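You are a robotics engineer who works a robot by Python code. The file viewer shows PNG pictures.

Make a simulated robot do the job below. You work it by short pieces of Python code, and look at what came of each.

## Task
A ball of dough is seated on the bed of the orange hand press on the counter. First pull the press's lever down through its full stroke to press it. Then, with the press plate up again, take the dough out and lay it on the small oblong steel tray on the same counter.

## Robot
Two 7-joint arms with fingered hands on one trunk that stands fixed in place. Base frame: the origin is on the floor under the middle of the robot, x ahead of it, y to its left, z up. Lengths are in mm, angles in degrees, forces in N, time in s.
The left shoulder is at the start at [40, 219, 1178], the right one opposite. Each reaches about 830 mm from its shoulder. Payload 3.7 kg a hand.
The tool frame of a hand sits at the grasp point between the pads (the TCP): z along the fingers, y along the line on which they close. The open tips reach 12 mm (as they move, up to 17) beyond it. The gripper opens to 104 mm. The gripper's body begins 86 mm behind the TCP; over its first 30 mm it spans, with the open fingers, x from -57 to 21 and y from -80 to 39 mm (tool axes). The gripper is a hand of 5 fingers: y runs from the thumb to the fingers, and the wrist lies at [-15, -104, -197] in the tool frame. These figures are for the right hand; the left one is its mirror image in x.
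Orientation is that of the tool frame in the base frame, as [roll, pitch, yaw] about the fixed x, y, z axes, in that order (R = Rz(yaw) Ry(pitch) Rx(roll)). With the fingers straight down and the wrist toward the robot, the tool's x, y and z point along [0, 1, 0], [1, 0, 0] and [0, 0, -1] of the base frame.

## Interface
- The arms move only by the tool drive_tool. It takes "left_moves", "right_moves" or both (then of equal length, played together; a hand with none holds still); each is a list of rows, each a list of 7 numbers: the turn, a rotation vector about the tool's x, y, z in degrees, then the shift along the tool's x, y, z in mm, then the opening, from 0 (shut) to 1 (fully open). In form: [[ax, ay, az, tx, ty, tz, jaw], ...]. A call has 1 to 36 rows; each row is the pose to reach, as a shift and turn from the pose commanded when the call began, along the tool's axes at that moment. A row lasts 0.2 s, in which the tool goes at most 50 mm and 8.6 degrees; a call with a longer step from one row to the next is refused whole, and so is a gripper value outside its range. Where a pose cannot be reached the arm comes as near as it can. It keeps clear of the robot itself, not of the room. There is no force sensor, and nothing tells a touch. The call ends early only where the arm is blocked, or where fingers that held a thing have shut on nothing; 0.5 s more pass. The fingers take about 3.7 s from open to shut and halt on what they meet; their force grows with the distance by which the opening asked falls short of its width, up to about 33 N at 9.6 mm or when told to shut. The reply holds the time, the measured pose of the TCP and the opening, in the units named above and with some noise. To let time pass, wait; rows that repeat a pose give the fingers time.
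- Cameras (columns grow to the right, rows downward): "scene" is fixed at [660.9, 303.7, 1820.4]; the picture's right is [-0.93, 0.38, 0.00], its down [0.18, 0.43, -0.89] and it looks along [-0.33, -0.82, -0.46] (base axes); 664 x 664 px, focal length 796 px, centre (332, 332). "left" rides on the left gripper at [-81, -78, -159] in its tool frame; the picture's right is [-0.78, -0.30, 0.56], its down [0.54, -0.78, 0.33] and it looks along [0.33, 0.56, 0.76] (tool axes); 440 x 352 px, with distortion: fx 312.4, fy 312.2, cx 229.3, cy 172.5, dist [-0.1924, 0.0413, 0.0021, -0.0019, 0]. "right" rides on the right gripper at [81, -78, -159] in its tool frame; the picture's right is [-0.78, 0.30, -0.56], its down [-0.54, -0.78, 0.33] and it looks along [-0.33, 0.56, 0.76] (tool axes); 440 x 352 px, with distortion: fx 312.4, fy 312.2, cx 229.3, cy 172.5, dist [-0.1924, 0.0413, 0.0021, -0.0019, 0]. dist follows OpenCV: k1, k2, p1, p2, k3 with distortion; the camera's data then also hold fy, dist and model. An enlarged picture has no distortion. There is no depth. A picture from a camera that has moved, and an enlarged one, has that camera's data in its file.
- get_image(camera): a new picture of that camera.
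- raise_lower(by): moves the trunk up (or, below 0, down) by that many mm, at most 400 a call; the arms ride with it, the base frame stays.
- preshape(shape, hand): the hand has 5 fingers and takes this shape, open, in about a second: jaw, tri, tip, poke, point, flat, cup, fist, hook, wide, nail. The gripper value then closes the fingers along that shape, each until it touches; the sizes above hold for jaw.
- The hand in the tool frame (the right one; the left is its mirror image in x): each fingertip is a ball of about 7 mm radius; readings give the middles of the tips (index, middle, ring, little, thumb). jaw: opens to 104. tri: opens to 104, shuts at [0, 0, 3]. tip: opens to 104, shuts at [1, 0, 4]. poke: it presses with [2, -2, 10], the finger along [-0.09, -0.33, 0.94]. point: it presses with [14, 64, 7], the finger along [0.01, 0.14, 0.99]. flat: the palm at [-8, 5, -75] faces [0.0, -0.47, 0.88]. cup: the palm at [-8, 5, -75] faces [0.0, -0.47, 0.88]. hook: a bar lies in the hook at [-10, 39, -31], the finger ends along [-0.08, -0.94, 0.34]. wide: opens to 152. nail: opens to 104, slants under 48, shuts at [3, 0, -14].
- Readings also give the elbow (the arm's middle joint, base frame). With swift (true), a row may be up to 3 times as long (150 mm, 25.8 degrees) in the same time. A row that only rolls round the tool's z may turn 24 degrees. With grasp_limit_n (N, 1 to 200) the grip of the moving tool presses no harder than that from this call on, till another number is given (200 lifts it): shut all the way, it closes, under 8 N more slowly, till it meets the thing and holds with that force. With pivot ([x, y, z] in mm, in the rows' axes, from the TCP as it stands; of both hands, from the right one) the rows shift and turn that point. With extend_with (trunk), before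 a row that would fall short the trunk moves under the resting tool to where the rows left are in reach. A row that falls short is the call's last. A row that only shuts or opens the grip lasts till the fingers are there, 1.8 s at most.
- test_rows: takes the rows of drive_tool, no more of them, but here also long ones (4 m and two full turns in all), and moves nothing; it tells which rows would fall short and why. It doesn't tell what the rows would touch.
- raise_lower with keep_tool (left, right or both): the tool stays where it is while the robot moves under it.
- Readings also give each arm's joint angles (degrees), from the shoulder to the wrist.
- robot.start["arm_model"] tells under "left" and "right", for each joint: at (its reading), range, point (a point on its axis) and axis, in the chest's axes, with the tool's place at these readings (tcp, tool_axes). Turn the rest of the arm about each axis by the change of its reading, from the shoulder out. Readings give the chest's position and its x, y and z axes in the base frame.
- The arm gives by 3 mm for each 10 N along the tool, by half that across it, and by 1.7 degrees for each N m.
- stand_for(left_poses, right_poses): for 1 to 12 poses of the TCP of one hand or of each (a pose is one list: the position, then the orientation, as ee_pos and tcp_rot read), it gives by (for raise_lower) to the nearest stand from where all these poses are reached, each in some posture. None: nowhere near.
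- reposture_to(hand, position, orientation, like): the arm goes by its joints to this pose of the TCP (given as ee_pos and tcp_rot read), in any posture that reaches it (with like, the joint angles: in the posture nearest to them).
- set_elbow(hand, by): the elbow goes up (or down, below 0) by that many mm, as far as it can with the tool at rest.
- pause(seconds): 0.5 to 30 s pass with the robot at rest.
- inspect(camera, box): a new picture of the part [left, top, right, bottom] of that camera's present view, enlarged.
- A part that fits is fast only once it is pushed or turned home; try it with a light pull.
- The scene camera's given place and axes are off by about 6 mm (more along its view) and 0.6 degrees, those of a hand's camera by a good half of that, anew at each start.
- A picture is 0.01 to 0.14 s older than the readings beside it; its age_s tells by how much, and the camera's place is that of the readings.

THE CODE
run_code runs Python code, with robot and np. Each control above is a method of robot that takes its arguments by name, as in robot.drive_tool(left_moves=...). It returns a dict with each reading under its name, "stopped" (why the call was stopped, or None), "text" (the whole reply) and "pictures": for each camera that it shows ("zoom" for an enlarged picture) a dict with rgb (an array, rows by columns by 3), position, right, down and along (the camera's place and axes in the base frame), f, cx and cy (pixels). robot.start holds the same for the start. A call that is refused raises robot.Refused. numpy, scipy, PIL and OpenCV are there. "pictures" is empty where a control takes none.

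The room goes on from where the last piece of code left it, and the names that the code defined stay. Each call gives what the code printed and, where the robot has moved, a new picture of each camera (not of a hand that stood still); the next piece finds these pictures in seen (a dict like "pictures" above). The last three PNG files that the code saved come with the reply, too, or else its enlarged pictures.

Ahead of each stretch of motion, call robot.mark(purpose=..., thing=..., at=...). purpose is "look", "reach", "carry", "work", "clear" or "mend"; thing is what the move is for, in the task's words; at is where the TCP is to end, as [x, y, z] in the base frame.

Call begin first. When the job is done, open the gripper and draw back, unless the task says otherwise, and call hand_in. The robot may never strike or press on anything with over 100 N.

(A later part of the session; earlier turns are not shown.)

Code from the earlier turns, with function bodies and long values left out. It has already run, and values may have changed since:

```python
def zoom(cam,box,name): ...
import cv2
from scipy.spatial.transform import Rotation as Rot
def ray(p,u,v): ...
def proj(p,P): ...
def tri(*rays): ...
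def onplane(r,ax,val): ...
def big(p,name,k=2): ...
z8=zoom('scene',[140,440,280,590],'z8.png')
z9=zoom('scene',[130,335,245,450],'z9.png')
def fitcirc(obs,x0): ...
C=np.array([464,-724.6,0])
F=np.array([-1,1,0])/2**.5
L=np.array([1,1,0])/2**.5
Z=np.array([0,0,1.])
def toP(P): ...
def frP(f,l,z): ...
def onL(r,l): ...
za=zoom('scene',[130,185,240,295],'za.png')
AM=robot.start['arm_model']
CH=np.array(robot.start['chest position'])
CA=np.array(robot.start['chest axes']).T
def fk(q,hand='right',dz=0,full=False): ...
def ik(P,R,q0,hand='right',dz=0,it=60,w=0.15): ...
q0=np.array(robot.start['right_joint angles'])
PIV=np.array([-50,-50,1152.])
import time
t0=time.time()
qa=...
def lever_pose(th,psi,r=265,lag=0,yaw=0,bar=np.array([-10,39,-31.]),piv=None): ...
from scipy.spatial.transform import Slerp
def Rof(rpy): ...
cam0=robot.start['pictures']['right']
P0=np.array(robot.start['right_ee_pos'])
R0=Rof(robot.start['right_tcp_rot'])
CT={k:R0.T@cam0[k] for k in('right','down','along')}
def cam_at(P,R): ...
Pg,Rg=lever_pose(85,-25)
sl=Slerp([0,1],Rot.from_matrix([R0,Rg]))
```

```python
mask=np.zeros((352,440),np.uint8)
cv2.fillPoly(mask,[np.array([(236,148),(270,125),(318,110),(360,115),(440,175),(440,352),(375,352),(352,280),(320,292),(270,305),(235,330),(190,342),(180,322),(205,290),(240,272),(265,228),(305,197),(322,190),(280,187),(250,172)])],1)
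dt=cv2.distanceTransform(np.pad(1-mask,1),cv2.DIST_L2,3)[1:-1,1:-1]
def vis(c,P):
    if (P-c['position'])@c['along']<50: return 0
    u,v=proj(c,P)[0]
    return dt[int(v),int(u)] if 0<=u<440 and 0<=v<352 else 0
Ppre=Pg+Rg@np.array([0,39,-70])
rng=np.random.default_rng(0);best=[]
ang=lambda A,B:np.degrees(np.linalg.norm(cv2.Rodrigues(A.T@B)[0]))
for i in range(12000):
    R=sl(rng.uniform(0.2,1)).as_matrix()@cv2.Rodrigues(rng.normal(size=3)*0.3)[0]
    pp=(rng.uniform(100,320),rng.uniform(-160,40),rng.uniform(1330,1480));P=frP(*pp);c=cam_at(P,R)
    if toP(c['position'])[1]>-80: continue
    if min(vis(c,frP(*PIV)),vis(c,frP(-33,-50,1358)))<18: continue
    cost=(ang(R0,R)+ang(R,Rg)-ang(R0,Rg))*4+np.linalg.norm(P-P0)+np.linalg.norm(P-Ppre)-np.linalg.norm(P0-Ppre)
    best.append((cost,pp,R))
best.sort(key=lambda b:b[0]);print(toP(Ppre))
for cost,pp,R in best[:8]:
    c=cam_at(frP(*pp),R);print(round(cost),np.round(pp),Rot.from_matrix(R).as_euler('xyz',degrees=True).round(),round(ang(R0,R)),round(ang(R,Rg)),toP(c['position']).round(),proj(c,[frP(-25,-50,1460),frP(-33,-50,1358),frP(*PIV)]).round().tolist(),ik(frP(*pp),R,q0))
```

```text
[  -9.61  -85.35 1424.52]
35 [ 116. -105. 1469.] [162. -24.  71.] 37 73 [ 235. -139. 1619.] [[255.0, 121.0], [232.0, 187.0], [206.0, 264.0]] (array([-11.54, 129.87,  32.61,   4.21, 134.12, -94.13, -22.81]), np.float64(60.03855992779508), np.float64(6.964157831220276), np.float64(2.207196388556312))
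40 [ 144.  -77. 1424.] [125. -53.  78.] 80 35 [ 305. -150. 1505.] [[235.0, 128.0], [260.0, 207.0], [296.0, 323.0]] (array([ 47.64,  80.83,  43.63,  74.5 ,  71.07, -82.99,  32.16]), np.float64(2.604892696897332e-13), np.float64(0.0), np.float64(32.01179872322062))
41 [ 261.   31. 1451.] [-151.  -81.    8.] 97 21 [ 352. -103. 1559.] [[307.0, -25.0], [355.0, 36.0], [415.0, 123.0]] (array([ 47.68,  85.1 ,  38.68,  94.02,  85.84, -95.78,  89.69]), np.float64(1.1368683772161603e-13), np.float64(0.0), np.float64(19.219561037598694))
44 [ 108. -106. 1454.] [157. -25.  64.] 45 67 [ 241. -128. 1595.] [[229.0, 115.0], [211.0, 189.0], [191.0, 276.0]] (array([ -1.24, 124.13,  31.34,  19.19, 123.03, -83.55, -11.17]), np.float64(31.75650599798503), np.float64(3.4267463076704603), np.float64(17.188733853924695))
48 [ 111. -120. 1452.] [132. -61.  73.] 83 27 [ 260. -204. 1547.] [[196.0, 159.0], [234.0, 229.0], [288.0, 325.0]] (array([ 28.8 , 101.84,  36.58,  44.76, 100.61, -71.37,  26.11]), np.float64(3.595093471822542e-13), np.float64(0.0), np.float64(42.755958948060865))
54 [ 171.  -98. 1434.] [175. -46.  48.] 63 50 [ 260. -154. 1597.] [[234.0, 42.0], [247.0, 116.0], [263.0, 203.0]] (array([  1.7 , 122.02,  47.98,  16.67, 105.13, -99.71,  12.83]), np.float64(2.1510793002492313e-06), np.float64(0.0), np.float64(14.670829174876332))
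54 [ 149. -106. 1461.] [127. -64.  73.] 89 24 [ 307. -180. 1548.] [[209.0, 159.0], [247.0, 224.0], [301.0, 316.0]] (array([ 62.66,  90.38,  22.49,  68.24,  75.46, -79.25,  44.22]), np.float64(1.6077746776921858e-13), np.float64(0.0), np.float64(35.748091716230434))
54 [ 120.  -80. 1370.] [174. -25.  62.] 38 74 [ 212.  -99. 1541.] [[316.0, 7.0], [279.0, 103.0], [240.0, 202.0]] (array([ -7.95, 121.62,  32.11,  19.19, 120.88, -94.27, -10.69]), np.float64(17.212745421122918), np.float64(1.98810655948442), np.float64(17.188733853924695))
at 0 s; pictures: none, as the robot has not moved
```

```python
cmd={'P':P0.copy(),'R':R0.copy()}
def rows_of(poses):
    return [list(np.degrees(Rot.from_matrix(cmd['R'].T@R).as_rotvec()))+list(cmd['R'].T@(P-cmd['P']))+[float(j)] for P,R,j in poses]
def ease(n):
    t=np.arange(1,n+1)/n; return 0.4*t+0.6*(3*t**2-2*t**3)
def line(Pa,Ra,Pb,Rb,ja,jb=None,v=40,w=7.5,n=None):
    jb=ja if jb is None else jb
    n=n or int(np.ceil(1.3*max(np.linalg.norm(Pb-Pa)/v,ang(Ra,Rb)/w,0.5)))
    s=Slerp([0,1],Rot.from_matrix([Ra,Rb]))
    return [(Pa+(Pb-Pa)*t,s(min(t,1)).as_matrix(),ja+(jb-ja)*min(t,1)) for t in ease(n)]
def report(r):
    global last
    last=r
    P=np.array(r['right_ee_pos']);R=Rof(r['right_tcp_rot'])
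    print('t',r['t'],'stopped',r['stopped'],'pos(press)',toP(P),'err(press)',toP(P)-toP(cmd['P']),'roterr(tool)',np.degrees(Rot.from_matrix(cmd['R'].T@R).as_rotvec()))
    print(' open',r['right_opening'],r['right_shape'],'q',r['right_joint angles'],'elbow',toP(r['right_elbow']),'chest',r['chest position'])
    print(' tips',r['right_fingertips'])
def go(poses,**kw):
    r=robot.drive_tool(right_moves=[[float(x) for x in row] for row in rows_of(poses)],**kw)
    cmd['P'],cmd['R']=poses[-1][0].copy(),poses[-1][1].copy()
    report(r)
    if r['stopped']: print(r['text'])
    return r
def test(poses): print(robot.test_rows(right_moves=[[float(x) for x in row] for row in rows_of(poses)])['text'])
Pw=frP(170,-90,1425);Rw=Rof([150,-52,62]);c=cam_at(Pw,Rw)
print([vis(c,frP(*p)) for p in [(-25,-50,1460),(-33,-50,1358),PIV]],proj(c,[frP(-25,-50,1460),frP(-33,-50,1358),frP(*PIV)]),toP(c['position']),ang(R0,Rw),ang(Rw,Rg))
path=line(P0,R0,Pw,Rw,1)
def sched(th):
    s=min(1,(85-th)/85); return dict(psi=-25+65*s,lag=10*s,yaw=10*s)
test(path+[(Ppre,Rg,1)]+[(*lever_pose(th,**sched(th)),1) for th in range(85,-26,-10)])
```

```text
[np.float32(54.772022), np.float32(0.0), np.float32(0.0)] [[232.67  84.38]
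 [251.7  158.9 ]
 [276.3  258.97]] [ 302.47 -159.68 1549.59] 70.77759914618603 39.16713359267707
every row is in reach
right fingertips at the last pose, as now bent (base frame): [[318.0, -591.0, 1032.0], [329.0, -604.0, 1037.0], [335.0, -618.0, 1044.0], [328.0, -637.0, 1057.0], [276.0, -656.0, 945.0]]
at 0 s; pictures: scene
```

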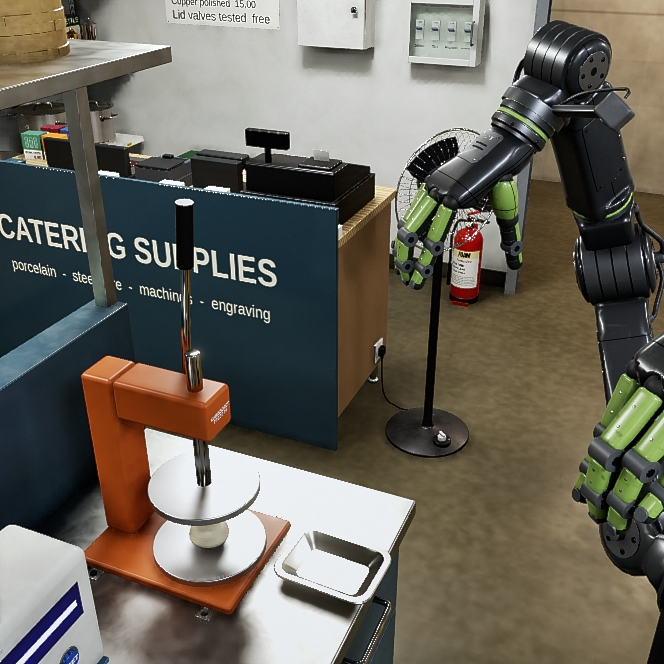

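```python
best=[]
Rb=Rof([160,-45,55])
for i in range(20000):
    R=Rb@cv2.Rodrigues(rng.normal(size=3)*0.25)[0]
    pp=(rng.uniform(130,260),rng.uniform(-130,-40),rng.uniform(1390,1460));P=frP(*pp);c=cam_at(P,R)
    if toP(c['position'])[1]>-110: continue
    if vis(c,frP(*PIV))<32 or min(vis(c,frP(-33,-50,1358)),vis(c,frP(-25,-50,1460)))<18: continue
    cost=(ang(R0,R)+ang(R,Rg)-ang(R0,Rg))*4+np.linalg.norm(P-P0)+np.linalg.norm(P-Ppre)-np.linalg.norm(P0-Ppre)
    best.append((cost,pp,R))
best.sort(key=lambda b:b[0])
for cost,pp,R in best[:8]:
    c=cam_at(frP(*pp),R);k=ik(frP(*pp),R,q0);print(round(cost),np.round(pp),Rot.from_matrix(R).as_euler('xyz',degrees=True).round(),round(ang(R0,R)),round(ang(R,Rg)),toP(c['position']).round(),proj(c,[frP(-25,-50,1460),frP(-33,-50,1358),frP(*PIV)]).round().tolist(),k[0].round(),round(k[1]))
```

```text
52 [ 140. -104. 1410.] [167. -34.  56.] 52 61 [ 247. -136. 1570.] [[239.0, 42.0], [233.0, 125.0], [227.0, 221.0]] [ -7. 124.  54.   8. 102. -96.  -6.] 1
52 [ 144. -111. 1460.] [162. -19.  67.] 36 76 [ 271. -125. 1606.] [[253.0, 101.0], [225.0, 166.0], [191.0, 245.0]] [  1. 127.  31.  19. 120. -91. -16.] 32
54 [ 155.  -86. 1426.] [172. -39.  45.] 61 55 [ 254. -116. 1591.] [[230.0, 44.0], [234.0, 121.0], [238.0, 211.0]] [ 10. 119.  36.  34. 104. -93.  20.] 0
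55 [ 157.  -93. 1408.] [172. -39.  49.] 58 56 [ 256. -128. 1573.] [[237.0, 27.0], [239.0, 109.0], [242.0, 205.0]] [ 13. 116.  34.  35. 105. -93.  16.] 0
55 [ 147. -107. 1445.] [163. -35.  53.] 57 57 [ 267. -134. 1597.] [[218.0, 82.0], [217.0, 155.0], [217.0, 243.0]] [  3. 122.  47.  21. 101. -92.   6.] 0
56 [ 152. -103. 1440.] [157. -26.  61.] 48 66 [ 287. -117. 1579.] [[238.0, 89.0], [220.0, 162.0], [198.0, 254.0]] [ 12. 118.  39.  36. 101. -88.   2.] 0
57 [ 135. -111. 1438.] [170. -37.  50.] 57 57 [ 236. -143. 1601.] [[215.0, 64.0], [219.0, 139.0], [224.0, 225.0]] [  2. 124.  29.  19. 119. -91.   5.] 23
57 [ 145. -109. 1424.] [164. -31.  56.] 51 63 [ 263. -129. 1578.] [[231.0, 59.0], [221.0, 137.0], [210.0, 230.0]] [  2. 121.  46.  21. 102. -93.  -0.] 0
at 0 s; pictures: none, as the robot has not moved
```

```python
Pw=frP(160,-108,1428);Rw=Rof([156,-33,58])
print(ik(Pw,Rw,q0))
robot.mark(purpose='reach',thing="the press's lever",at=[float(x) for x in Pg])
r=go(line(P0,R0,Pw,Rw,1))
```

```text
(array([ 26.88, 112.99,  27.5 ,  47.07,  99.83, -85.95,  13.33]), np.float64(1.7053025658242404e-13), np.float64(0.0), np.float64(29.05415284585837))
t 3.6 stopped None pos(press) [ 160.44 -105.15 1430.1 ] err(press) [0.44 2.85 2.1 ] roterr(tool) [-0.04  0.19 -0.19]
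 open 104.0 jaw q [27.1, 113.7, 26.2, 47.9, 101.1, -85.2, 14.1] elbow [ 489.53 -178.69 1304.7 ] chest [0.1, -3.7, 1176.6]
 tips [[6.5, 58.5, 2.2], [-10.4, 59.1, 4.2], [-28.0, 58.9, -0.2], [-43.3, 56.8, -19.7], [0.1, -58.7, 2.0]]
at 4 s; pictures: scene, right
```

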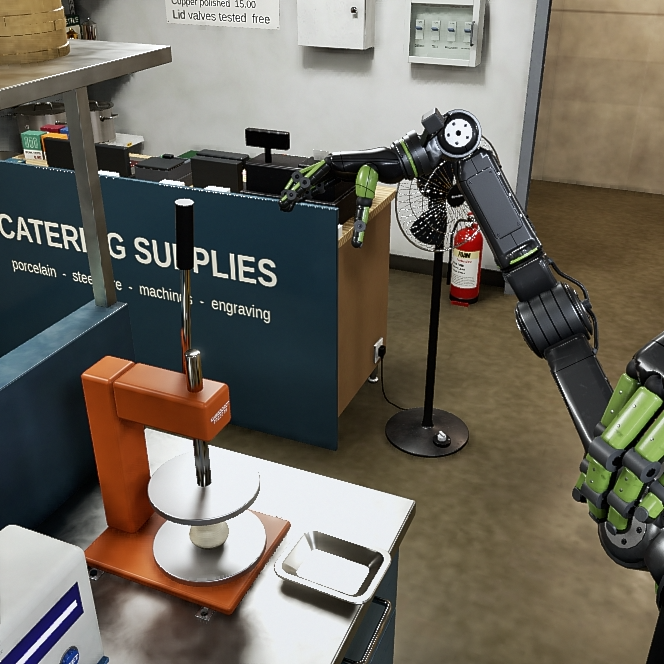

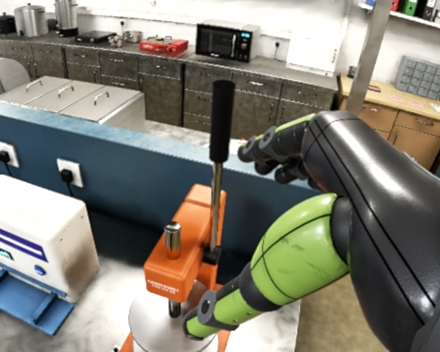

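```python
w0=seen['right']
w1=zoom('right',[140,205,260,301],'w1.png');big(w1,'w1.png')
w2=zoom('right',[160,72,285,172],'w2.png');big(w2,'w2.png')
w3=zoom('scene',[265,110,425,270],'w3.png')
```

```text
w1.png {'position': array([ 164.8, -608. , 1568.9]), 'right': array([-0.49, -0.87,  0.1 ]), 'down': array([-0.54,  0.21, -0.81]), 'along': array([ 0.68, -0.45, -0.57]), 'f': 1072.6, 'cx': 325.7, 'cy': -112.1, 'age_s': 0.032, 'rgb': (351, 440, 3)}
w2.png {'position': array([ 164.8, -608. , 1568.9]), 'right': array([-0.49, -0.87,  0.1 ]), 'down': array([-0.54,  0.21, -0.81]), 'along': array([ 0.68, -0.45, -0.57]), 'f': 1060.1, 'cx': 243.6, 'cy': 352.3, 'age_s': 0.032, 'rgb': (351, 440, 3)}
w3.png {'position': array([ 660.9,  303.7, 1820.4]), 'right': array([-0.93,  0.38,  0.  ]), 'down': array([ 0.18,  0.43, -0.89]), 'along': array([-0.33, -0.82, -0.46]), 'f': 3303.3, 'cx': 278.1, 'cy': 921.3, 'age_s': 0.048, 'rgb': (664, 664, 3)}
at 4 s; pictures: w1.png, w2.png, w3.png
```

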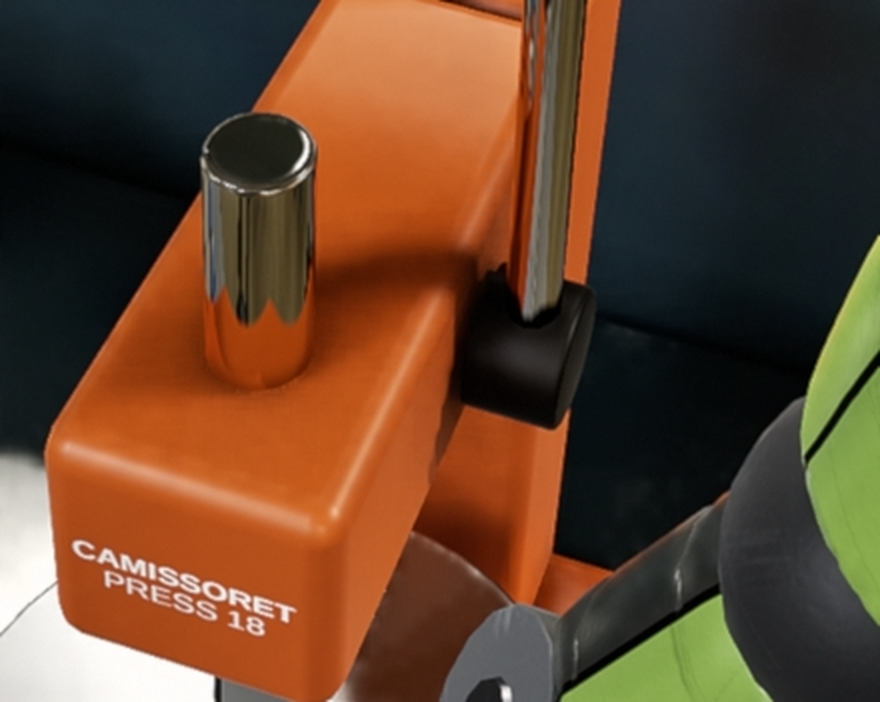

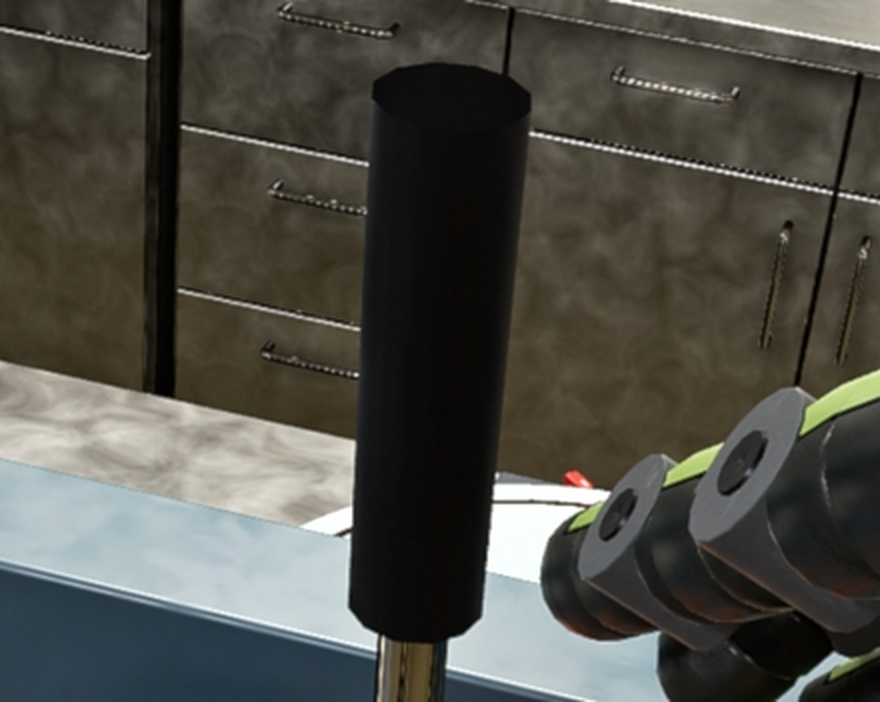

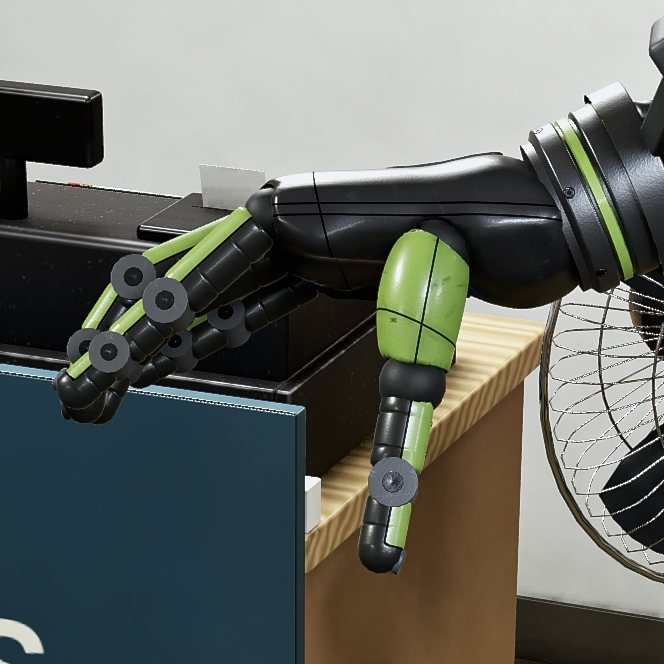

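```python
h=lambda p,a,b:ray(p,a/2,b/2)
for n,a,b in [('ram top',ray(z9,358,103),h(w1,259,150)),('htop',ray(za,328.5,103),h(w2,452,97)),('hbot',ray(za,334,494),h(w2,416,607)),('headFL',ray(z9,440,405),h(w1,62,447)),('headFR',ray(z9,560,287),h(w1,325,522))]:
    P,e=tri(a,b);print(n,toP(P),e)
for l in(-52,-56,-60): print('rod foot',onL(h(w1,535,305),l))
def onF(r,f):
    o,d=r; return toP(o+d*(f-(o-C)@F)/(d@F))
for f in(-45,-50,-55,-60): print('hub end c',onF(h(w1,576,358),f),'foot',onF(h(w1,535,305),f+2))
Pm=np.array(last['right_ee_pos']);Rm=Rof(last['right_tcp_rot'])
tips=np.array(last['right_fingertips'])@Rm.T+Pm
print(proj(w3,tips),proj(w2,tips)*2,proj(w0,tips))
```

```text
ram top [   0.77    1.49 1246.64] [1.6, 1.6]
htop [ -22.51  -48.04 1458.29] [2.7, 2.7]
hbot [ -30.7   -48.31 1358.34] [2.4, 2.4]
headFL [  36.78   30.43 1181.67] [1.5, 1.5]
headFR [  37.36  -29.18 1183.79] [0.8, 0.8]
rod foot [ -32.05  -52.   1183.15]
rod foot [ -15.14  -56.   1203.16]
rod foot [   1.78  -60.   1223.17]
hub end c [ -45.    -60.54 1153.43] foot [ -43.    -49.41 1170.19]
hub end c [ -50.    -59.52 1147.3 ] foot [ -48.    -48.23 1164.28]
hub end c [ -55.    -58.51 1141.17] foot [ -53.    -47.04 1158.36]
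hub end c [ -60.    -57.5  1135.04] foot [ -58.    -45.86 1152.45]
[[ 74.7  409.98]
 [ 80.16 426.58]
 [ 96.69 428.33]
 [136.82 393.86]
 [375.69 571.31]] [[ 574.83  590.82]
 [ 684.03  679.51]
 [ 828.19  753.46]
 [1056.39  787.37]
 [ 219.16 1800.44]] [[242.19 155.77]
 [258.24 168.82]
 [279.25 179.67]
 [311.88 184.56]
 [191.55 326.22]]
at 4 s; pictures: none, as the robot has not moved
```

```python
PIV=np.array([-49,-48,1148.])
r=robot.preshape(shape='hook',hand='right');report(r)
w4=zoom('scene',[265,110,425,270],'w4.png')
```

```text
t 5.2 stopped None pos(press) [ 160.44 -105.29 1430.  ] err(press) [0.44 2.71 2.  ] roterr(tool) [-0.04  0.19 -0.19]
 open 40.0 hook q [27.2, 113.7, 26.2, 47.9, 101.1, -85.2, 14.1] elbow [ 489.53 -178.69 1304.7 ] chest [0.1, -3.7, 1176.6]
 tips [[8.3, 34.6, -14.3], [-9.7, 40.6, -8.4], [-29.0, 31.4, -15.1], [-47.1, 22.7, -28.6], [48.6, 50.1, -42.7]]
w4.png {'position': array([ 660.9,  303.7, 1820.4]), 'right': array([-0.93,  0.38,  0.  ]), 'down': array([ 0.18,  0.43, -0.89]), 'along': array([-0.33, -0.82, -0.46]), 'f': 3303.3, 'cx': 278.1, 'cy': 921.3, 'age_s': 0.02, 'rgb': (664, 664, 3)}
at 5 s; pictures: scene, right, w4.png
```

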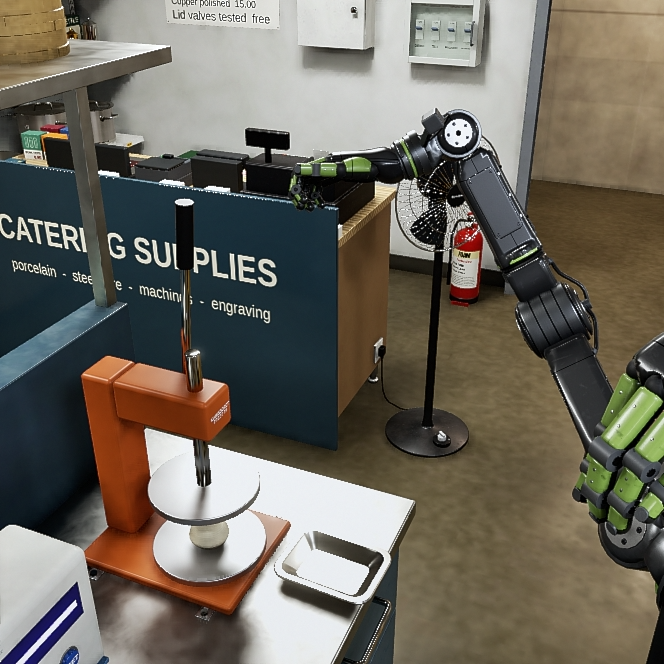

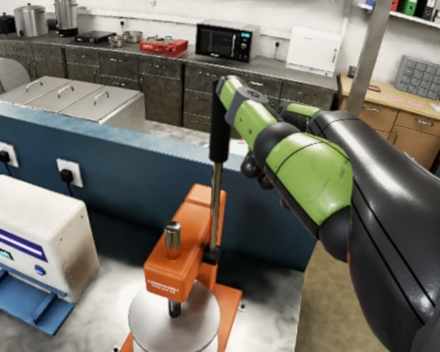

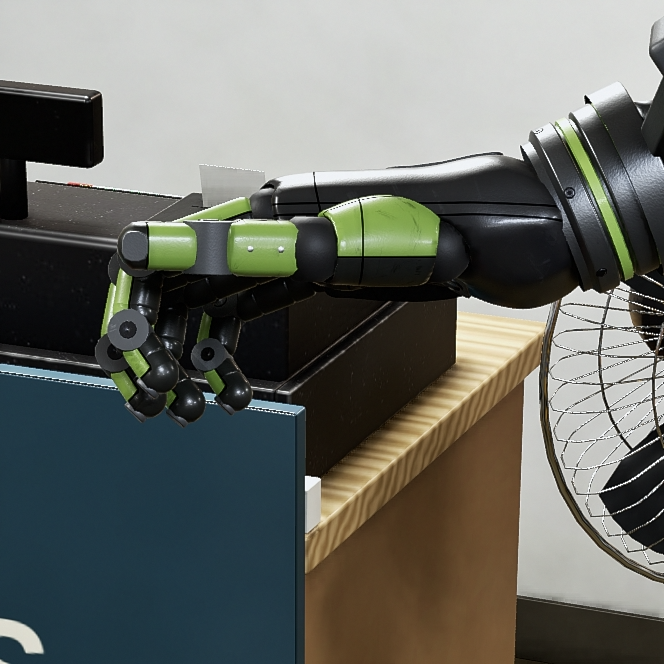

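```python
Pm=np.array(last['right_ee_pos']);Rm=Rof(last['right_tcp_rot'])
tips=np.array(last['right_fingertips'])@Rm.T+Pm
print(proj(w4,tips))
def intool(p,u,v,x):
    o,d=ray(p,u,v);o=Rm.T@(o-Pm);d=Rm.T@d;return o+d*(x-o[0])/d[0]
du,dv=-2,20
for n,p,u,v,x in [('idx tip jaw',w3,76,388,6.5),('idx dip jaw',w3,109,351,13),('idx pip jaw',w3,165,299,16),('idx mcp',w3,262,210,10),('idx tip',w4,160,373,8.3),('idx dip',w4,128,330,16),('lit tip',w4,235,395,-47),('lit dip',w4,208,353,-42),('lit pip jaw',w3,226,311,-42),('lit dip jaw',w3,176,342,-39),('lit mcp',w3,320,280,-46)]:
    print(n,intool(p,u+du,v+dv,x))
w5=seen['right']
for n,a,b in [('th tip',(135,245),(226,88)),('th ip',(212,248),(245,104)),('th mcp',(315,250),(275,145)),('th base',(440,248),(332,215))]:
    P,e=tri(ray(w4,a[0]+du,a[1]+dv),ray(w5,*b));print(n,Rm.T@(P-Pm),e)
```

```text
[[157.7  398.21]
 [143.57 418.64]
 [185.29 427.61]
 [233.36 418.17]
 [137.96 270.09]]
idx tip jaw [ 6.5  59.15  1.7 ]
idx dip jaw [ 13.    53.39 -13.79]
idx pip jaw [ 16.    44.28 -37.72]
idx mcp [ 10.    31.66 -80.77]
idx tip [  8.3   35.4  -15.92]
idx dip [ 16.    50.27 -22.63]
lit tip [-47.    23.35 -29.53]
lit dip [-42.    38.12 -37.53]
lit pip jaw [-42.    39.88 -53.73]
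lit dip jaw [-39.    49.45 -35.25]
lit mcp [-46.    16.52 -79.63]
th tip [ 51.25  52.05 -43.39] [0.6, 0.6]
th ip [ 42.5   32.91 -57.16] [2.6, 2.6]
th mcp [ 30.2    5.43 -74.36] [2.4, 2.4]
th base [ 16.19 -27.27 -96.9 ] [3.1, 3.1]
at 5 s; pictures: none, as the robot has not moved
```

```python
from scipy.interpolate import CubicSpline, PchipInterpolator
def hookpose(th,off=(0,0,0),r=271):
    s=float(np.clip((85-th)/80,0,1))
    psi=-28+s*78; k=1-1.25*s
    bar=np.array([-10,25,-43.5])*(1-s)+np.array([-10,16,-52.])*s+np.array(off)
    t=np.radians(th); u=np.cos(t)*F+np.sin(t)*Z; m=np.sin(t)*F-np.cos(t)*Z
    p=np.radians(psi); z=np.cos(p)*L+np.sin(p)*m
    a=np.array([1,.22*k,.2*k]);a/=np.linalg.norm(a)
    v=np.cross(a,[1,0,0]); Rt=Rot.from_rotvec(v/(np.linalg.norm(v)+1e-12)*np.arccos(a[0])).as_matrix()
    R=np.c_[u,np.cross(z,u),z]@Rt
    return frP(*PIV)+r*u-R@bar,R
q=np.array(last['right_joint angles'])
for th,off in [(85,(0,-25,65)),(85,(0,-27,22)),(85,(0,0,0))]+[(t,(0,0,0)) for t in range(75,-26,-10)]:
    P,R=hookpose(th,off);q,ep,er,mg=ik(P,R,q);pts=fk(q,full=True)[2]
    print(th,toP(P).round(),round(ep),round(mg),q.round(),'w',toP(pts[5]).round(),'e',toP(pts[3]).round(),'cam',toP(cam_at(P,R)['position']).round())
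Pg,Rg=hookpose(85)
way=np.array([cmd['P'],hookpose(85,(0,25,95))[0],hookpose(85,(0,-20,62))[0],hookpose(85,(0,-27,25))[0],hookpose(85,(0,-17,5))[0],hookpose(85,(0,-6,1))[0]])
print([toP(w) for w in way])
tt=[0,6,10,13,15,17];cs=PchipInterpolator(tt,way);sl=Slerp([0,1],Rot.from_matrix([cmd['R'],Rg]))
e=np.r_[ease(11),np.ones(6)]
entry=[(cs(i+1),sl(min(e[i],1)).as_matrix(),1) for i in range(17)]
HP=np.array(last['right_fingertips']+[[16,50,-22],[14,55,-46],[-9,57,-16],[-9,64,-42],[-28,48,-23],[-42,38,-37],[-42,42,-57],[42,33,-57],[30,5,-74]])
u85=np.cos(np.radians(85))*F+np.sin(np.radians(85))*Z
for P,R,j in entry:
    W=HP@R.T+P-frP(*PIV); a=np.clip(W@u85,0,310); d=np.linalg.norm(W-np.outer(a,u85),axis=1)
    print(toP(P).round(),d.min().round(),d.argmin(),end=' | ')
test(entry+[(*hookpose(t),1) for t in range(85,-26,-10)])
```

```text
85 [ -13.  -68. 1422.] 0 15 [-27.  94.  64.  43. 149. -29.  13.] w [ 152. -189. 1333.] e [ 415. -147. 1209.] cam [ 149. -175. 1439.]
85 [ -33.  -31. 1433.] 0 13 [-48.  99.  83.  39. 151. -27.  11.] w [ 133. -153. 1344.] e [ 399. -123. 1224.] cam [ 129. -139. 1449.]
85 [ -19.    1. 1430.] 0 18 [-38.  96.  69.  52. 146. -18.  19.] w [ 146. -121. 1341.] e [ 409. -139. 1213.] cam [ 142. -106. 1447.]
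75 [  35.    1. 1419.] 0 24 [ 23.  84.  23.  59. 140. -32.  12.] w [ 165. -150. 1316.] e [ 413. -146. 1160.] cam [ 178. -132. 1421.]
65 [  87.   -1. 1398.] 0 52 [ 47.  64.  41.  61. 102. -63.  16.] w [ 177. -176. 1293.] e [ 377.  -75. 1103.] cam [ 207. -154. 1393.]
55 [ 133.   -3. 1366.] 0 36 [ 47.  62.  50.  61. 104. -79.   8.] w [ 185. -199. 1272.] e [ 377.  -67. 1093.] cam [ 232. -171. 1364.]
45 [ 172.   -6. 1327.] 0 25 [ 38.  63.  54.  61. 113. -90.  -1.] w [ 190. -217. 1255.] e [ 389.  -86. 1084.] cam [ 252. -183. 1335.]
35 [ 203.  -10. 1281.] 0 18 [ 25.  66.  58.  60. 122. -97. -13.] w [ 195. -230. 1242.] e [ 406. -111. 1077.] cam [ 271. -191. 1305.]
25 [ 223.  -14. 1230.] 0 12 [   8.   67.   64.   62.  128. -103.  -26.] w [ 202. -237. 1231.] e [ 428. -137. 1073.] cam [ 288. -192. 1274.]
15 [ 234.  -20. 1176.] 0 10 [  -8.   66.   69.   65.  129. -105.  -40.] w [ 213. -238. 1220.] e [ 451. -159. 1068.] cam [ 305. -189. 1240.]
5 [ 234.  -26. 1122.] 0 12 [ -19.   64.   73.   71.  124. -103.  -54.] w [ 227. -233. 1206.] e [ 474. -175. 1060.] cam [ 320. -182. 1202.]
-5 [ 225.  -26. 1074.] 0 15 [ -20.   58.   71.   73.  122. -100.  -69.] w [ 233. -233. 1157.] e [ 492. -173. 1033.] cam [ 324. -182. 1137.]
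-15 [ 208.  -26. 1027.] 0 17 [-18.  54.  67.  71. 120. -98. -85.] w [ 230. -233. 1108.] e [ 499. -165. 1014.] cam [ 316. -182. 1072.]
-25 [183. -26. 985.] 0 18 [ -14.   52.   62.   64.  118.  -97. -102.] w [ 219. -233. 1060.] e [ 495. -152. 1002.] cam [ 297. -182. 1010.]
[array([ 160., -108., 1428.]), array([  41.62,  -69.97, 1401.23]), array([  -9.79,  -62.52, 1421.61]), array([ -31.3 ,  -33.45, 1432.09]), array([ -31.47,  -11.16, 1433.84]), array([ -24.02,   -2.41, 1431.63])]
[ 137.  -99. 1419.] 130.0 7 | [ 115.  -92. 1412.] 110.0 7 | [  94.  -85. 1407.] 92.0 7 | [  75.  -79. 1404.] 78.0 7 | [  58.  -74. 1402.] 67.0 7 | [  42.  -70. 1401.] 55.0 1 | [  27.  -68. 1404.] 48.0 1 | [  12.  -69. 1409.] 45.0 1 | [  -0.  -68. 1416.] 46.0 1 | [ -10.  -63. 1422.] 44.0 0 | [ -18.  -53. 1426.] 38.0 0 | [ -25.  -43. 1430.] 33.0 0 | [ -31.  -33. 1432.] 32.0 0 | [ -34.  -21. 1433.] 30.0 3 | [ -31.  -11. 1434.] 28.0 3 | [ -28.   -6. 1433.] 25.0 3 | [ -24.   -2. 1432.] 23.0 3 | every row is in reach
right fingertips at the last pose, as now bent (base frame): [[314.0, -586.0, 1014.0], [332.0, -593.0, 1020.0], [335.0, -613.0, 1028.0], [332.0, -635.0, 1040.0], [276.0, -552.0, 1025.0]]
at 5 s; pictures: scene
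```

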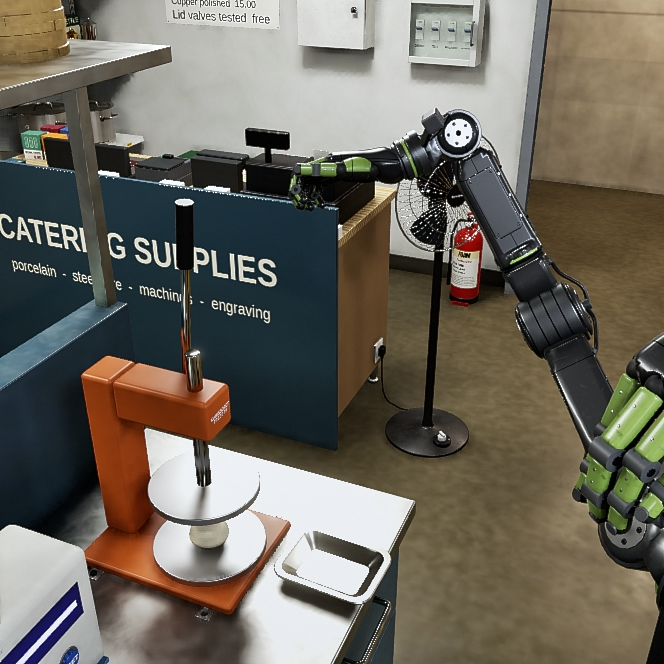

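```python
cmd['P']=np.array(last['right_ee_pos'])
way[0]=cmd['P'];way[1]=frP(45,-78,1424);way[2][2]=1425
tt=[0,5,8,10,12,14];cs=PchipInterpolator(tt,way)
e=np.r_[np.array([.08,.19,.31,.435,.56,.685,.80,.9,.97,1]),np.ones(4)]
entry=[(cs(i+1),sl(min(e[i],1)).as_matrix(),1) for i in range(14)]
dm=[]
for P,R,j in entry:
    W=HP@R.T+P-frP(*PIV); a=np.clip(W@u85,0,310); dm.append(np.linalg.norm(W-np.outer(a,u85),axis=1).min())
print(np.round(dm),ang(cmd['R'],Rg))
assert min(dm)>22
robot.mark(purpose='reach',thing="the press's lever",at=[float(x) for x in entry[-1][0]])
r=go(entry)
v1=zoom('scene',[120,150,280,310],'v1.png')
```

```text
[129. 109.  92.  78.  62.  52.  48.  43.  34.  32.  30.  28.  25.  23.] 64.83572172778693
t 9.0 stopped None pos(press) [ -23.62   -2.97 1431.5 ] err(press) [ 0.4  -0.56 -0.13] roterr(tool) [ 0.08 -0.28 -0.17]
 open 40.0 hook q [-31.7, 96.7, 61.3, 50.7, 151.3, -18.4, 15.4] elbow [ 410.4  -137.18 1219.4 ] chest [1.8, -2.2, 1178.9]
 tips [[8.4, 33.2, -16.9], [-9.2, 37.7, -9.7], [-29.1, 31.4, -16.3], [-46.4, 21.4, -31.2], [49.4, 48.0, -41.8]]
v1.png {'position': array([ 660.9,  303.7, 1820.4]), 'right': array([-0.93,  0.38,  0.  ]), 'down': array([ 0.18,  0.43, -0.89]), 'along': array([-0.33, -0.82, -0.46]), 'f': 3303.3, 'cx': 879.8, 'cy': 755.3, 'age_s': 0.031, 'rgb': (664, 664, 3)}
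at 9 s; pictures: scene, right, v1.png
```

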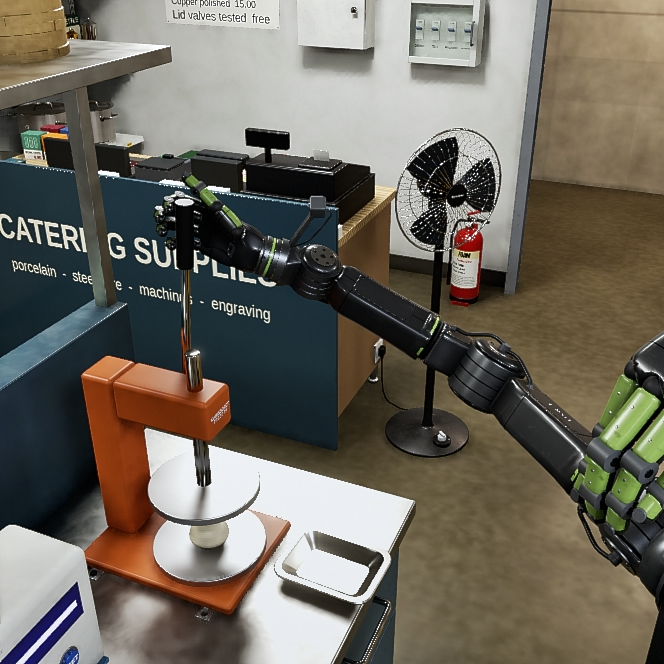

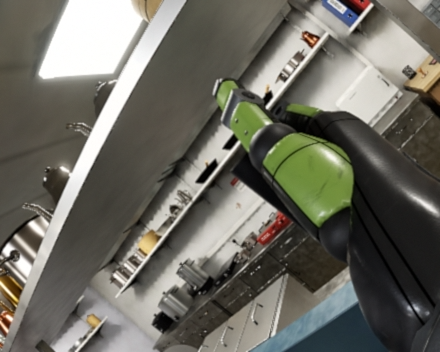

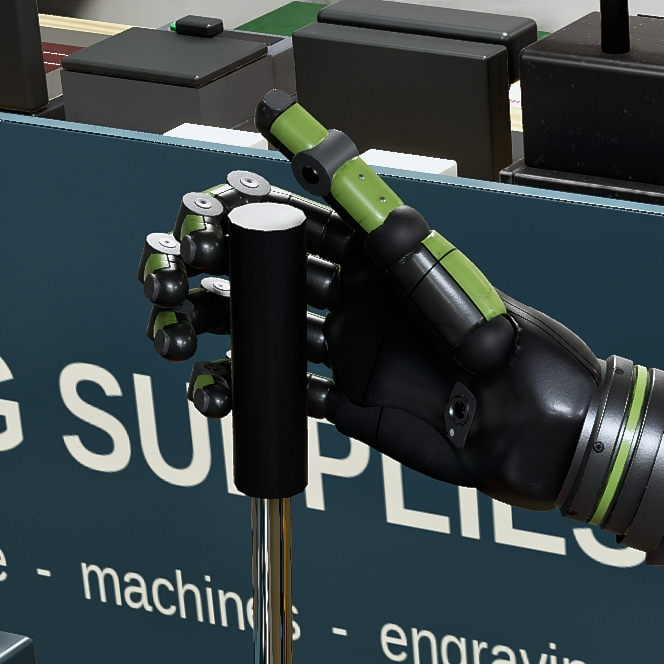

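```python
robot.mark(purpose='work',thing="the press's lever",at=[float(x) for x in hookpose(40)[0]])
ths=85-45*ease(14)
r=go([(*hookpose(t),1) for t in ths])
v2=zoom('scene',[150,220,450,520],'v2.png')
v3=zoom('scene',[140,440,280,590],'v3.png')
```

```text
t 12.3 stopped None pos(press) [ 190.14   -6.43 1307.1 ] err(press) [1.58 1.38 2.69] roterr(tool) [ 0.36 -0.04 -0.62]
 open 40.0 hook q [0.3, 72.3, 60.7, 60.7, 142.6, -82.4, -16.3] elbow [ 434.3  -151.18 1097.3 ] chest [2.0, -2.1, 1178.5]
 tips [[8.4, 33.2, -16.9], [-9.2, 37.7, -9.7], [-29.1, 31.4, -16.3], [-46.4, 21.4, -31.2], [49.7, 48.4, -42.0]]
v2.png {'position': array([ 660.9,  303.7, 1820.4]), 'right': array([-0.93,  0.38,  0.  ]), 'down': array([ 0.18,  0.43, -0.89]), 'along': array([-0.33, -0.82, -0.46]), 'f': 1761.8, 'cx': 402.8, 'cy': 247.9, 'age_s': 0.025, 'rgb': (664, 664, 3)}
v3.png {'position': array([ 660.9,  303.7, 1820.4]), 'right': array([-0.93,  0.38,  0.  ]), 'down': array([ 0.18,  0.43, -0.89]), 'along': array([-0.33, -0.82, -0.46]), 'f': 3523.5, 'cx': 872.1, 'cy': -478.1, 'age_s': 0.025, 'rgb': (664, 664, 3)}
at 12 s; pictures: scene, right, v2.png, v3.png
```

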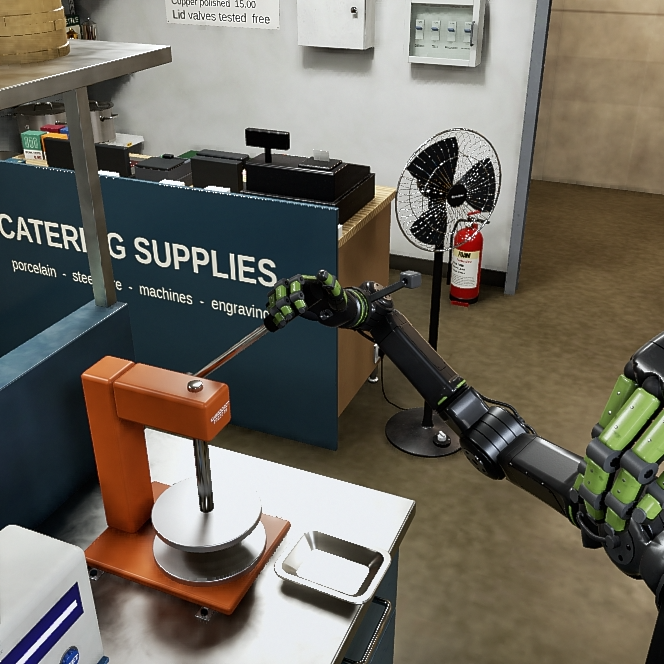

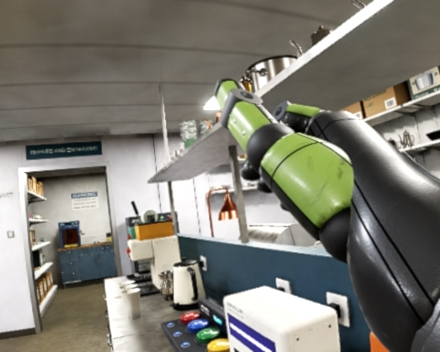

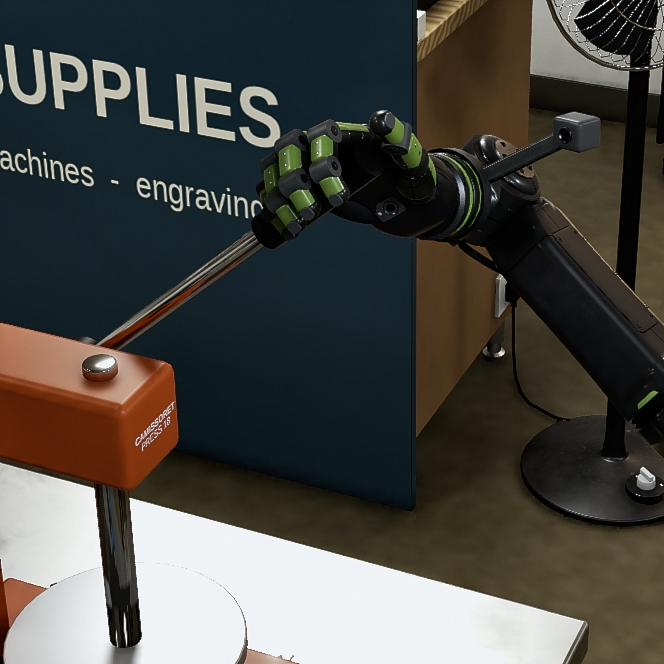

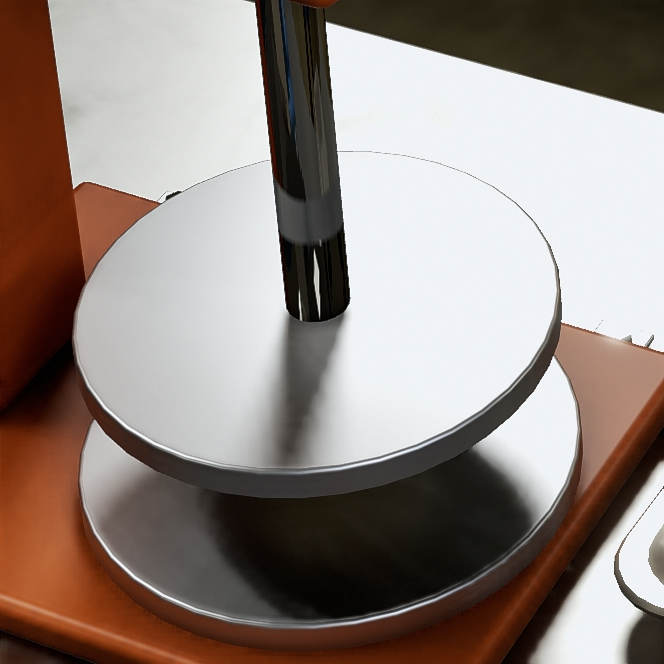

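```python
def levang(p,u,v):
    a=onL(ray(p,u,v),-48);return a,np.degrees(np.arctan2(a[2]-1150,a[0]+50))
print(levang(v2,252,243),levang(v2,115,340))
def platez(p,u,v): # lowest point of the ram's foot
    return onL(ray(p,u,v-19),0)[2]
print(platez(z8,307,207),platez(v3,318,322))
# plate thickness from the near rim
def rimz(p,u,v,rad):
    o,d=ray(p,u,v);oo=(o-C)[:2];a=d[:2]@d[:2];b=oo@d[:2];t=(-b-np.sqrt(b*b-a*(oo@oo-rad**2)))/a;return (o+t*d)[2]
print(rimz(v3,300,468,89.5),rimz(v3,302,498,90),rimz(v3,310,626,94.5),rimz(v3,312,650,95))
```

```text
(array([  94.45,  -48.  , 1281.45]), np.float64(42.30271706994591)) (array([ -19.17,  -48.  , 1180.73]), np.float64(44.91421578287089))
1006.677621529658 953.0151826106985
955.0528237833196 941.6751679463302 885.4625606128437 874.3250510834779
at 12 s; pictures: none, as the robot has not moved
```

```python
robot.mark(purpose='work',thing="the press's lever",at=[float(x) for x in hookpose(19)[0]])
r=go([(*hookpose(t),1) for t in 40-21*ease(9)])
v2=zoom('scene',[150,270,450,570],'v2.png')
v3=zoom('scene',[140,440,280,590],'v3.png')
```

```text
t 14.6 stopped None pos(press) [ 233.84  -18.88 1203.7 ] err(press) [ 2.98 -1.24  5.95] roterr(tool) [-0.26 -0.18 -1.61]
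 open 40.2 hook q [-5.2, 68.1, 68.3, 63.9, 132.0, -103.1, -35.7] elbow [ 447.46 -156.69 1078.2 ] chest [-0.5, -2.0, 1176.6]
 tips [[8.4, 33.2, -16.9], [-9.2, 37.7, -9.7], [-29.1, 31.4, -16.3], [-46.7, 21.0, -29.8], [52.1, 46.5, -41.1]]
v2.png {'position': array([ 660.9,  303.7, 1820.4]), 'right': array([-0.93,  0.38,  0.  ]), 'down': array([ 0.18,  0.43, -0.89]), 'along': array([-0.33, -0.82, -0.46]), 'f': 1761.8, 'cx': 402.8, 'cy': 137.2, 'age_s': 0.031, 'rgb': (664, 664, 3)}
v3.png {'position': array([ 660.9,  303.7, 1820.4]), 'right': array([-0.93,  0.38,  0.  ]), 'down': array([ 0.18,  0.43, -0.89]), 'along': array([-0.33, -0.82, -0.46]), 'f': 3523.5, 'cx': 872.1, 'cy': -478.1, 'age_s': 0.031, 'rgb': (664, 664, 3)}
at 15 s; pictures: scene, right, v2.png, v3.png
```

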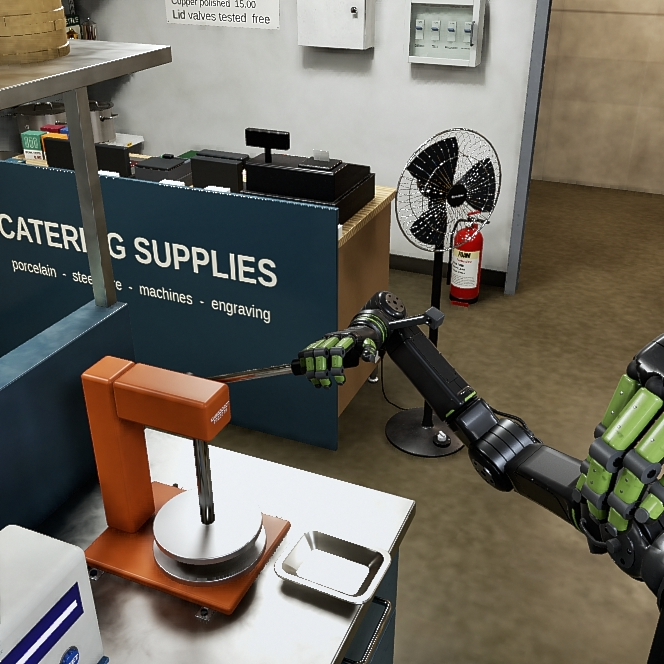

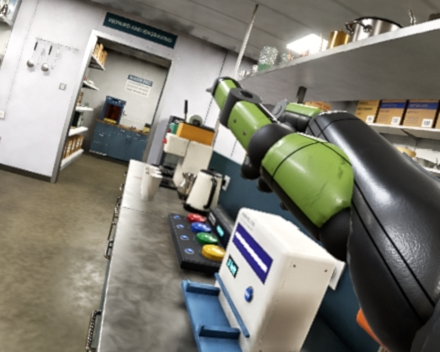

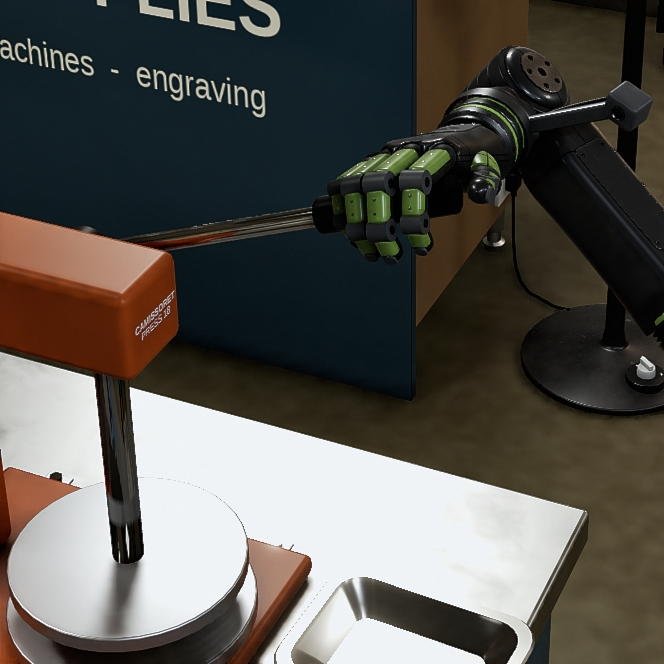

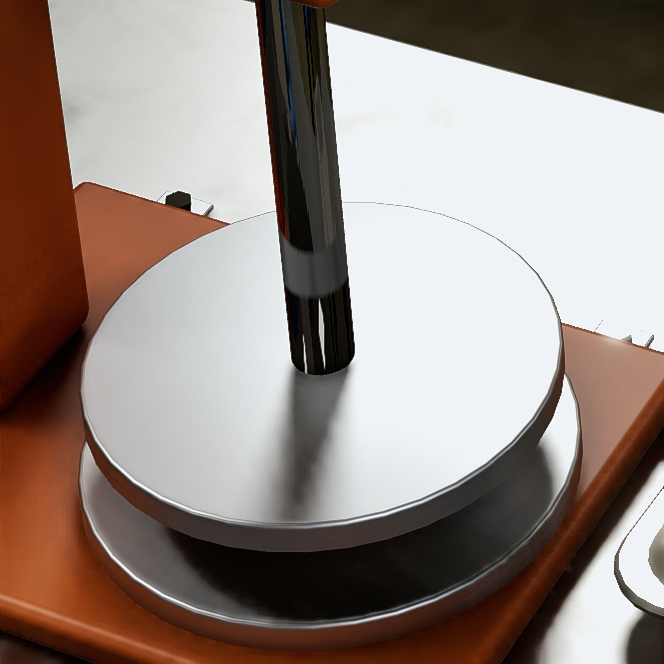

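```python
def gray(p): return cv2.cvtColor(p['rgb'],cv2.COLOR_RGB2GRAY).astype(np.float32)
tmpl=gray(v3)[345:395,280:365].copy()
def plate_now():
    p=robot.inspect(camera='scene',box=[140,440,280,590])['pictures']['zoom']
    m=cv2.matchTemplate(gray(p),tmpl,cv2.TM_CCOEFF_NORMED);_,sc,_,(x,y)=cv2.minMaxLoc(m)
    dy=0.5*(m[y-1,x]-m[y+1,x])/(m[y-1,x]-2*m[y,x]+m[y+1,x])
    return platez(p,x+43,y+dy+30),p
def give(th):
    t=np.radians(th);m=np.sin(t)*F-np.cos(t)*Z
    return -(np.array(last['right_ee_pos'])-cmd['P'])@m
pz,_=plate_now();print(pz,give(19),levang(v2,313,217))
th=19;log=[(th,pz,give(th))]
robot.mark(purpose='work',thing="the press's lever",at=[float(x) for x in hookpose(8)[0]])
for i in range(3):
    r=go([(*hookpose(th-0.9),1),(*hookpose(th-1.8),1)]);th-=1.8
    pz,p=plate_now();log.append((th,pz,give(th)));print(log[-1])
    if log[-2][1]-pz<1.2 or give(th)>8.5: break
v2=zoom('scene',[150,270,450,570],'v2.png')
v3=zoom('scene',[140,440,280,590],'v3.png')
```

```text
927.5689129673945 4.658155166679992 (array([ 137.68,  -48.  , 1226.39]), np.float64(22.148792414636052))
t 15.3 stopped None pos(press) [ 236.1   -20.58 1194.4 ] err(press) [ 3.74 -1.92  6.34] roterr(tool) [-0.17 -0.21 -1.57]
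 open 39.8 hook q [-5.7, 67.7, 68.8, 64.4, 130.5, -104.4, -37.7] elbow [ 446.54 -157.47 1077.5 ] chest [0.8, -1.3, 1176.5]
 tips [[7.1, 33.5, -17.0], [-9.2, 37.7, -9.7], [-29.1, 31.4, -16.3], [-46.7, 21.0, -29.8], [49.0, 48.0, -42.4]]
(17.2, np.float64(925.6138913462497), np.float64(4.948337891168119))
t 16.2 stopped None pos(press) [ 236.32  -20.51 1184.8 ] err(press) [ 2.79 -0.82  6.45] roterr(tool) [-0.18 -0.13 -1.85]
 open 40.1 hook q [-6.0, 67.2, 69.1, 65.0, 129.1, -105.4, -39.8] elbow [ 446.96 -156.91 1071.4 ] chest [-1.5, -0.8, 1177.4]
 tips [[8.0, 34.2, -16.2], [-9.2, 37.7, -9.7], [-29.1, 31.4, -16.3], [-46.7, 21.0, -29.8], [50.9, 48.2, -41.4]]
(15.399999999999999, np.float64(923.2724506929812), np.float64(5.476171552614835))
t 17.1 stopped None pos(press) [ 237.73  -22.91 1176.5 ] err(press) [ 3.39 -2.16  7.87] roterr(tool) [-0.35  0.23 -1.95]
 open 40.1 hook q [-6.3, 66.5, 69.6, 65.8, 127.6, -106.4, -41.7] elbow [ 450.99 -159.66 1068.8 ] chest [-1.6, -0.7, 1177.4]
 tips [[8.3, 33.8, -16.6], [-9.2, 37.7, -9.7], [-29.1, 31.4, -16.3], [-46.6, 21.7, -30.2], [49.8, 48.0, -42.5]]
(13.599999999999998, np.float64(921.332871214077), np.float64(6.856363836339802))
v2.png {'position': array([ 660.9,  303.7, 1820.4]), 'right': array([-0.93,  0.38,  0.  ]), 'down': array([ 0.18,  0.43, -0.89]), 'along': array([-0.33, -0.82, -0.46]), 'f': 1761.8, 'cx': 402.8, 'cy': 137.2, 'age_s': 0.039, 'rgb': (664, 664, 3)}
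v3.png {'position': array([ 660.9,  303.7, 1820.4]), 'right': array([-0.93,  0.38,  0.  ]), 'down': array([ 0.18,  0.43, -0.89]), 'along': array([-0.33, -0.82, -0.46]), 'f': 3523.5, 'cx': 872.1, 'cy': -478.1, 'age_s': 0.039, 'rgb': (664, 664, 3)}
at 17 s; pictures: scene, right, v2.png, v3.png
```

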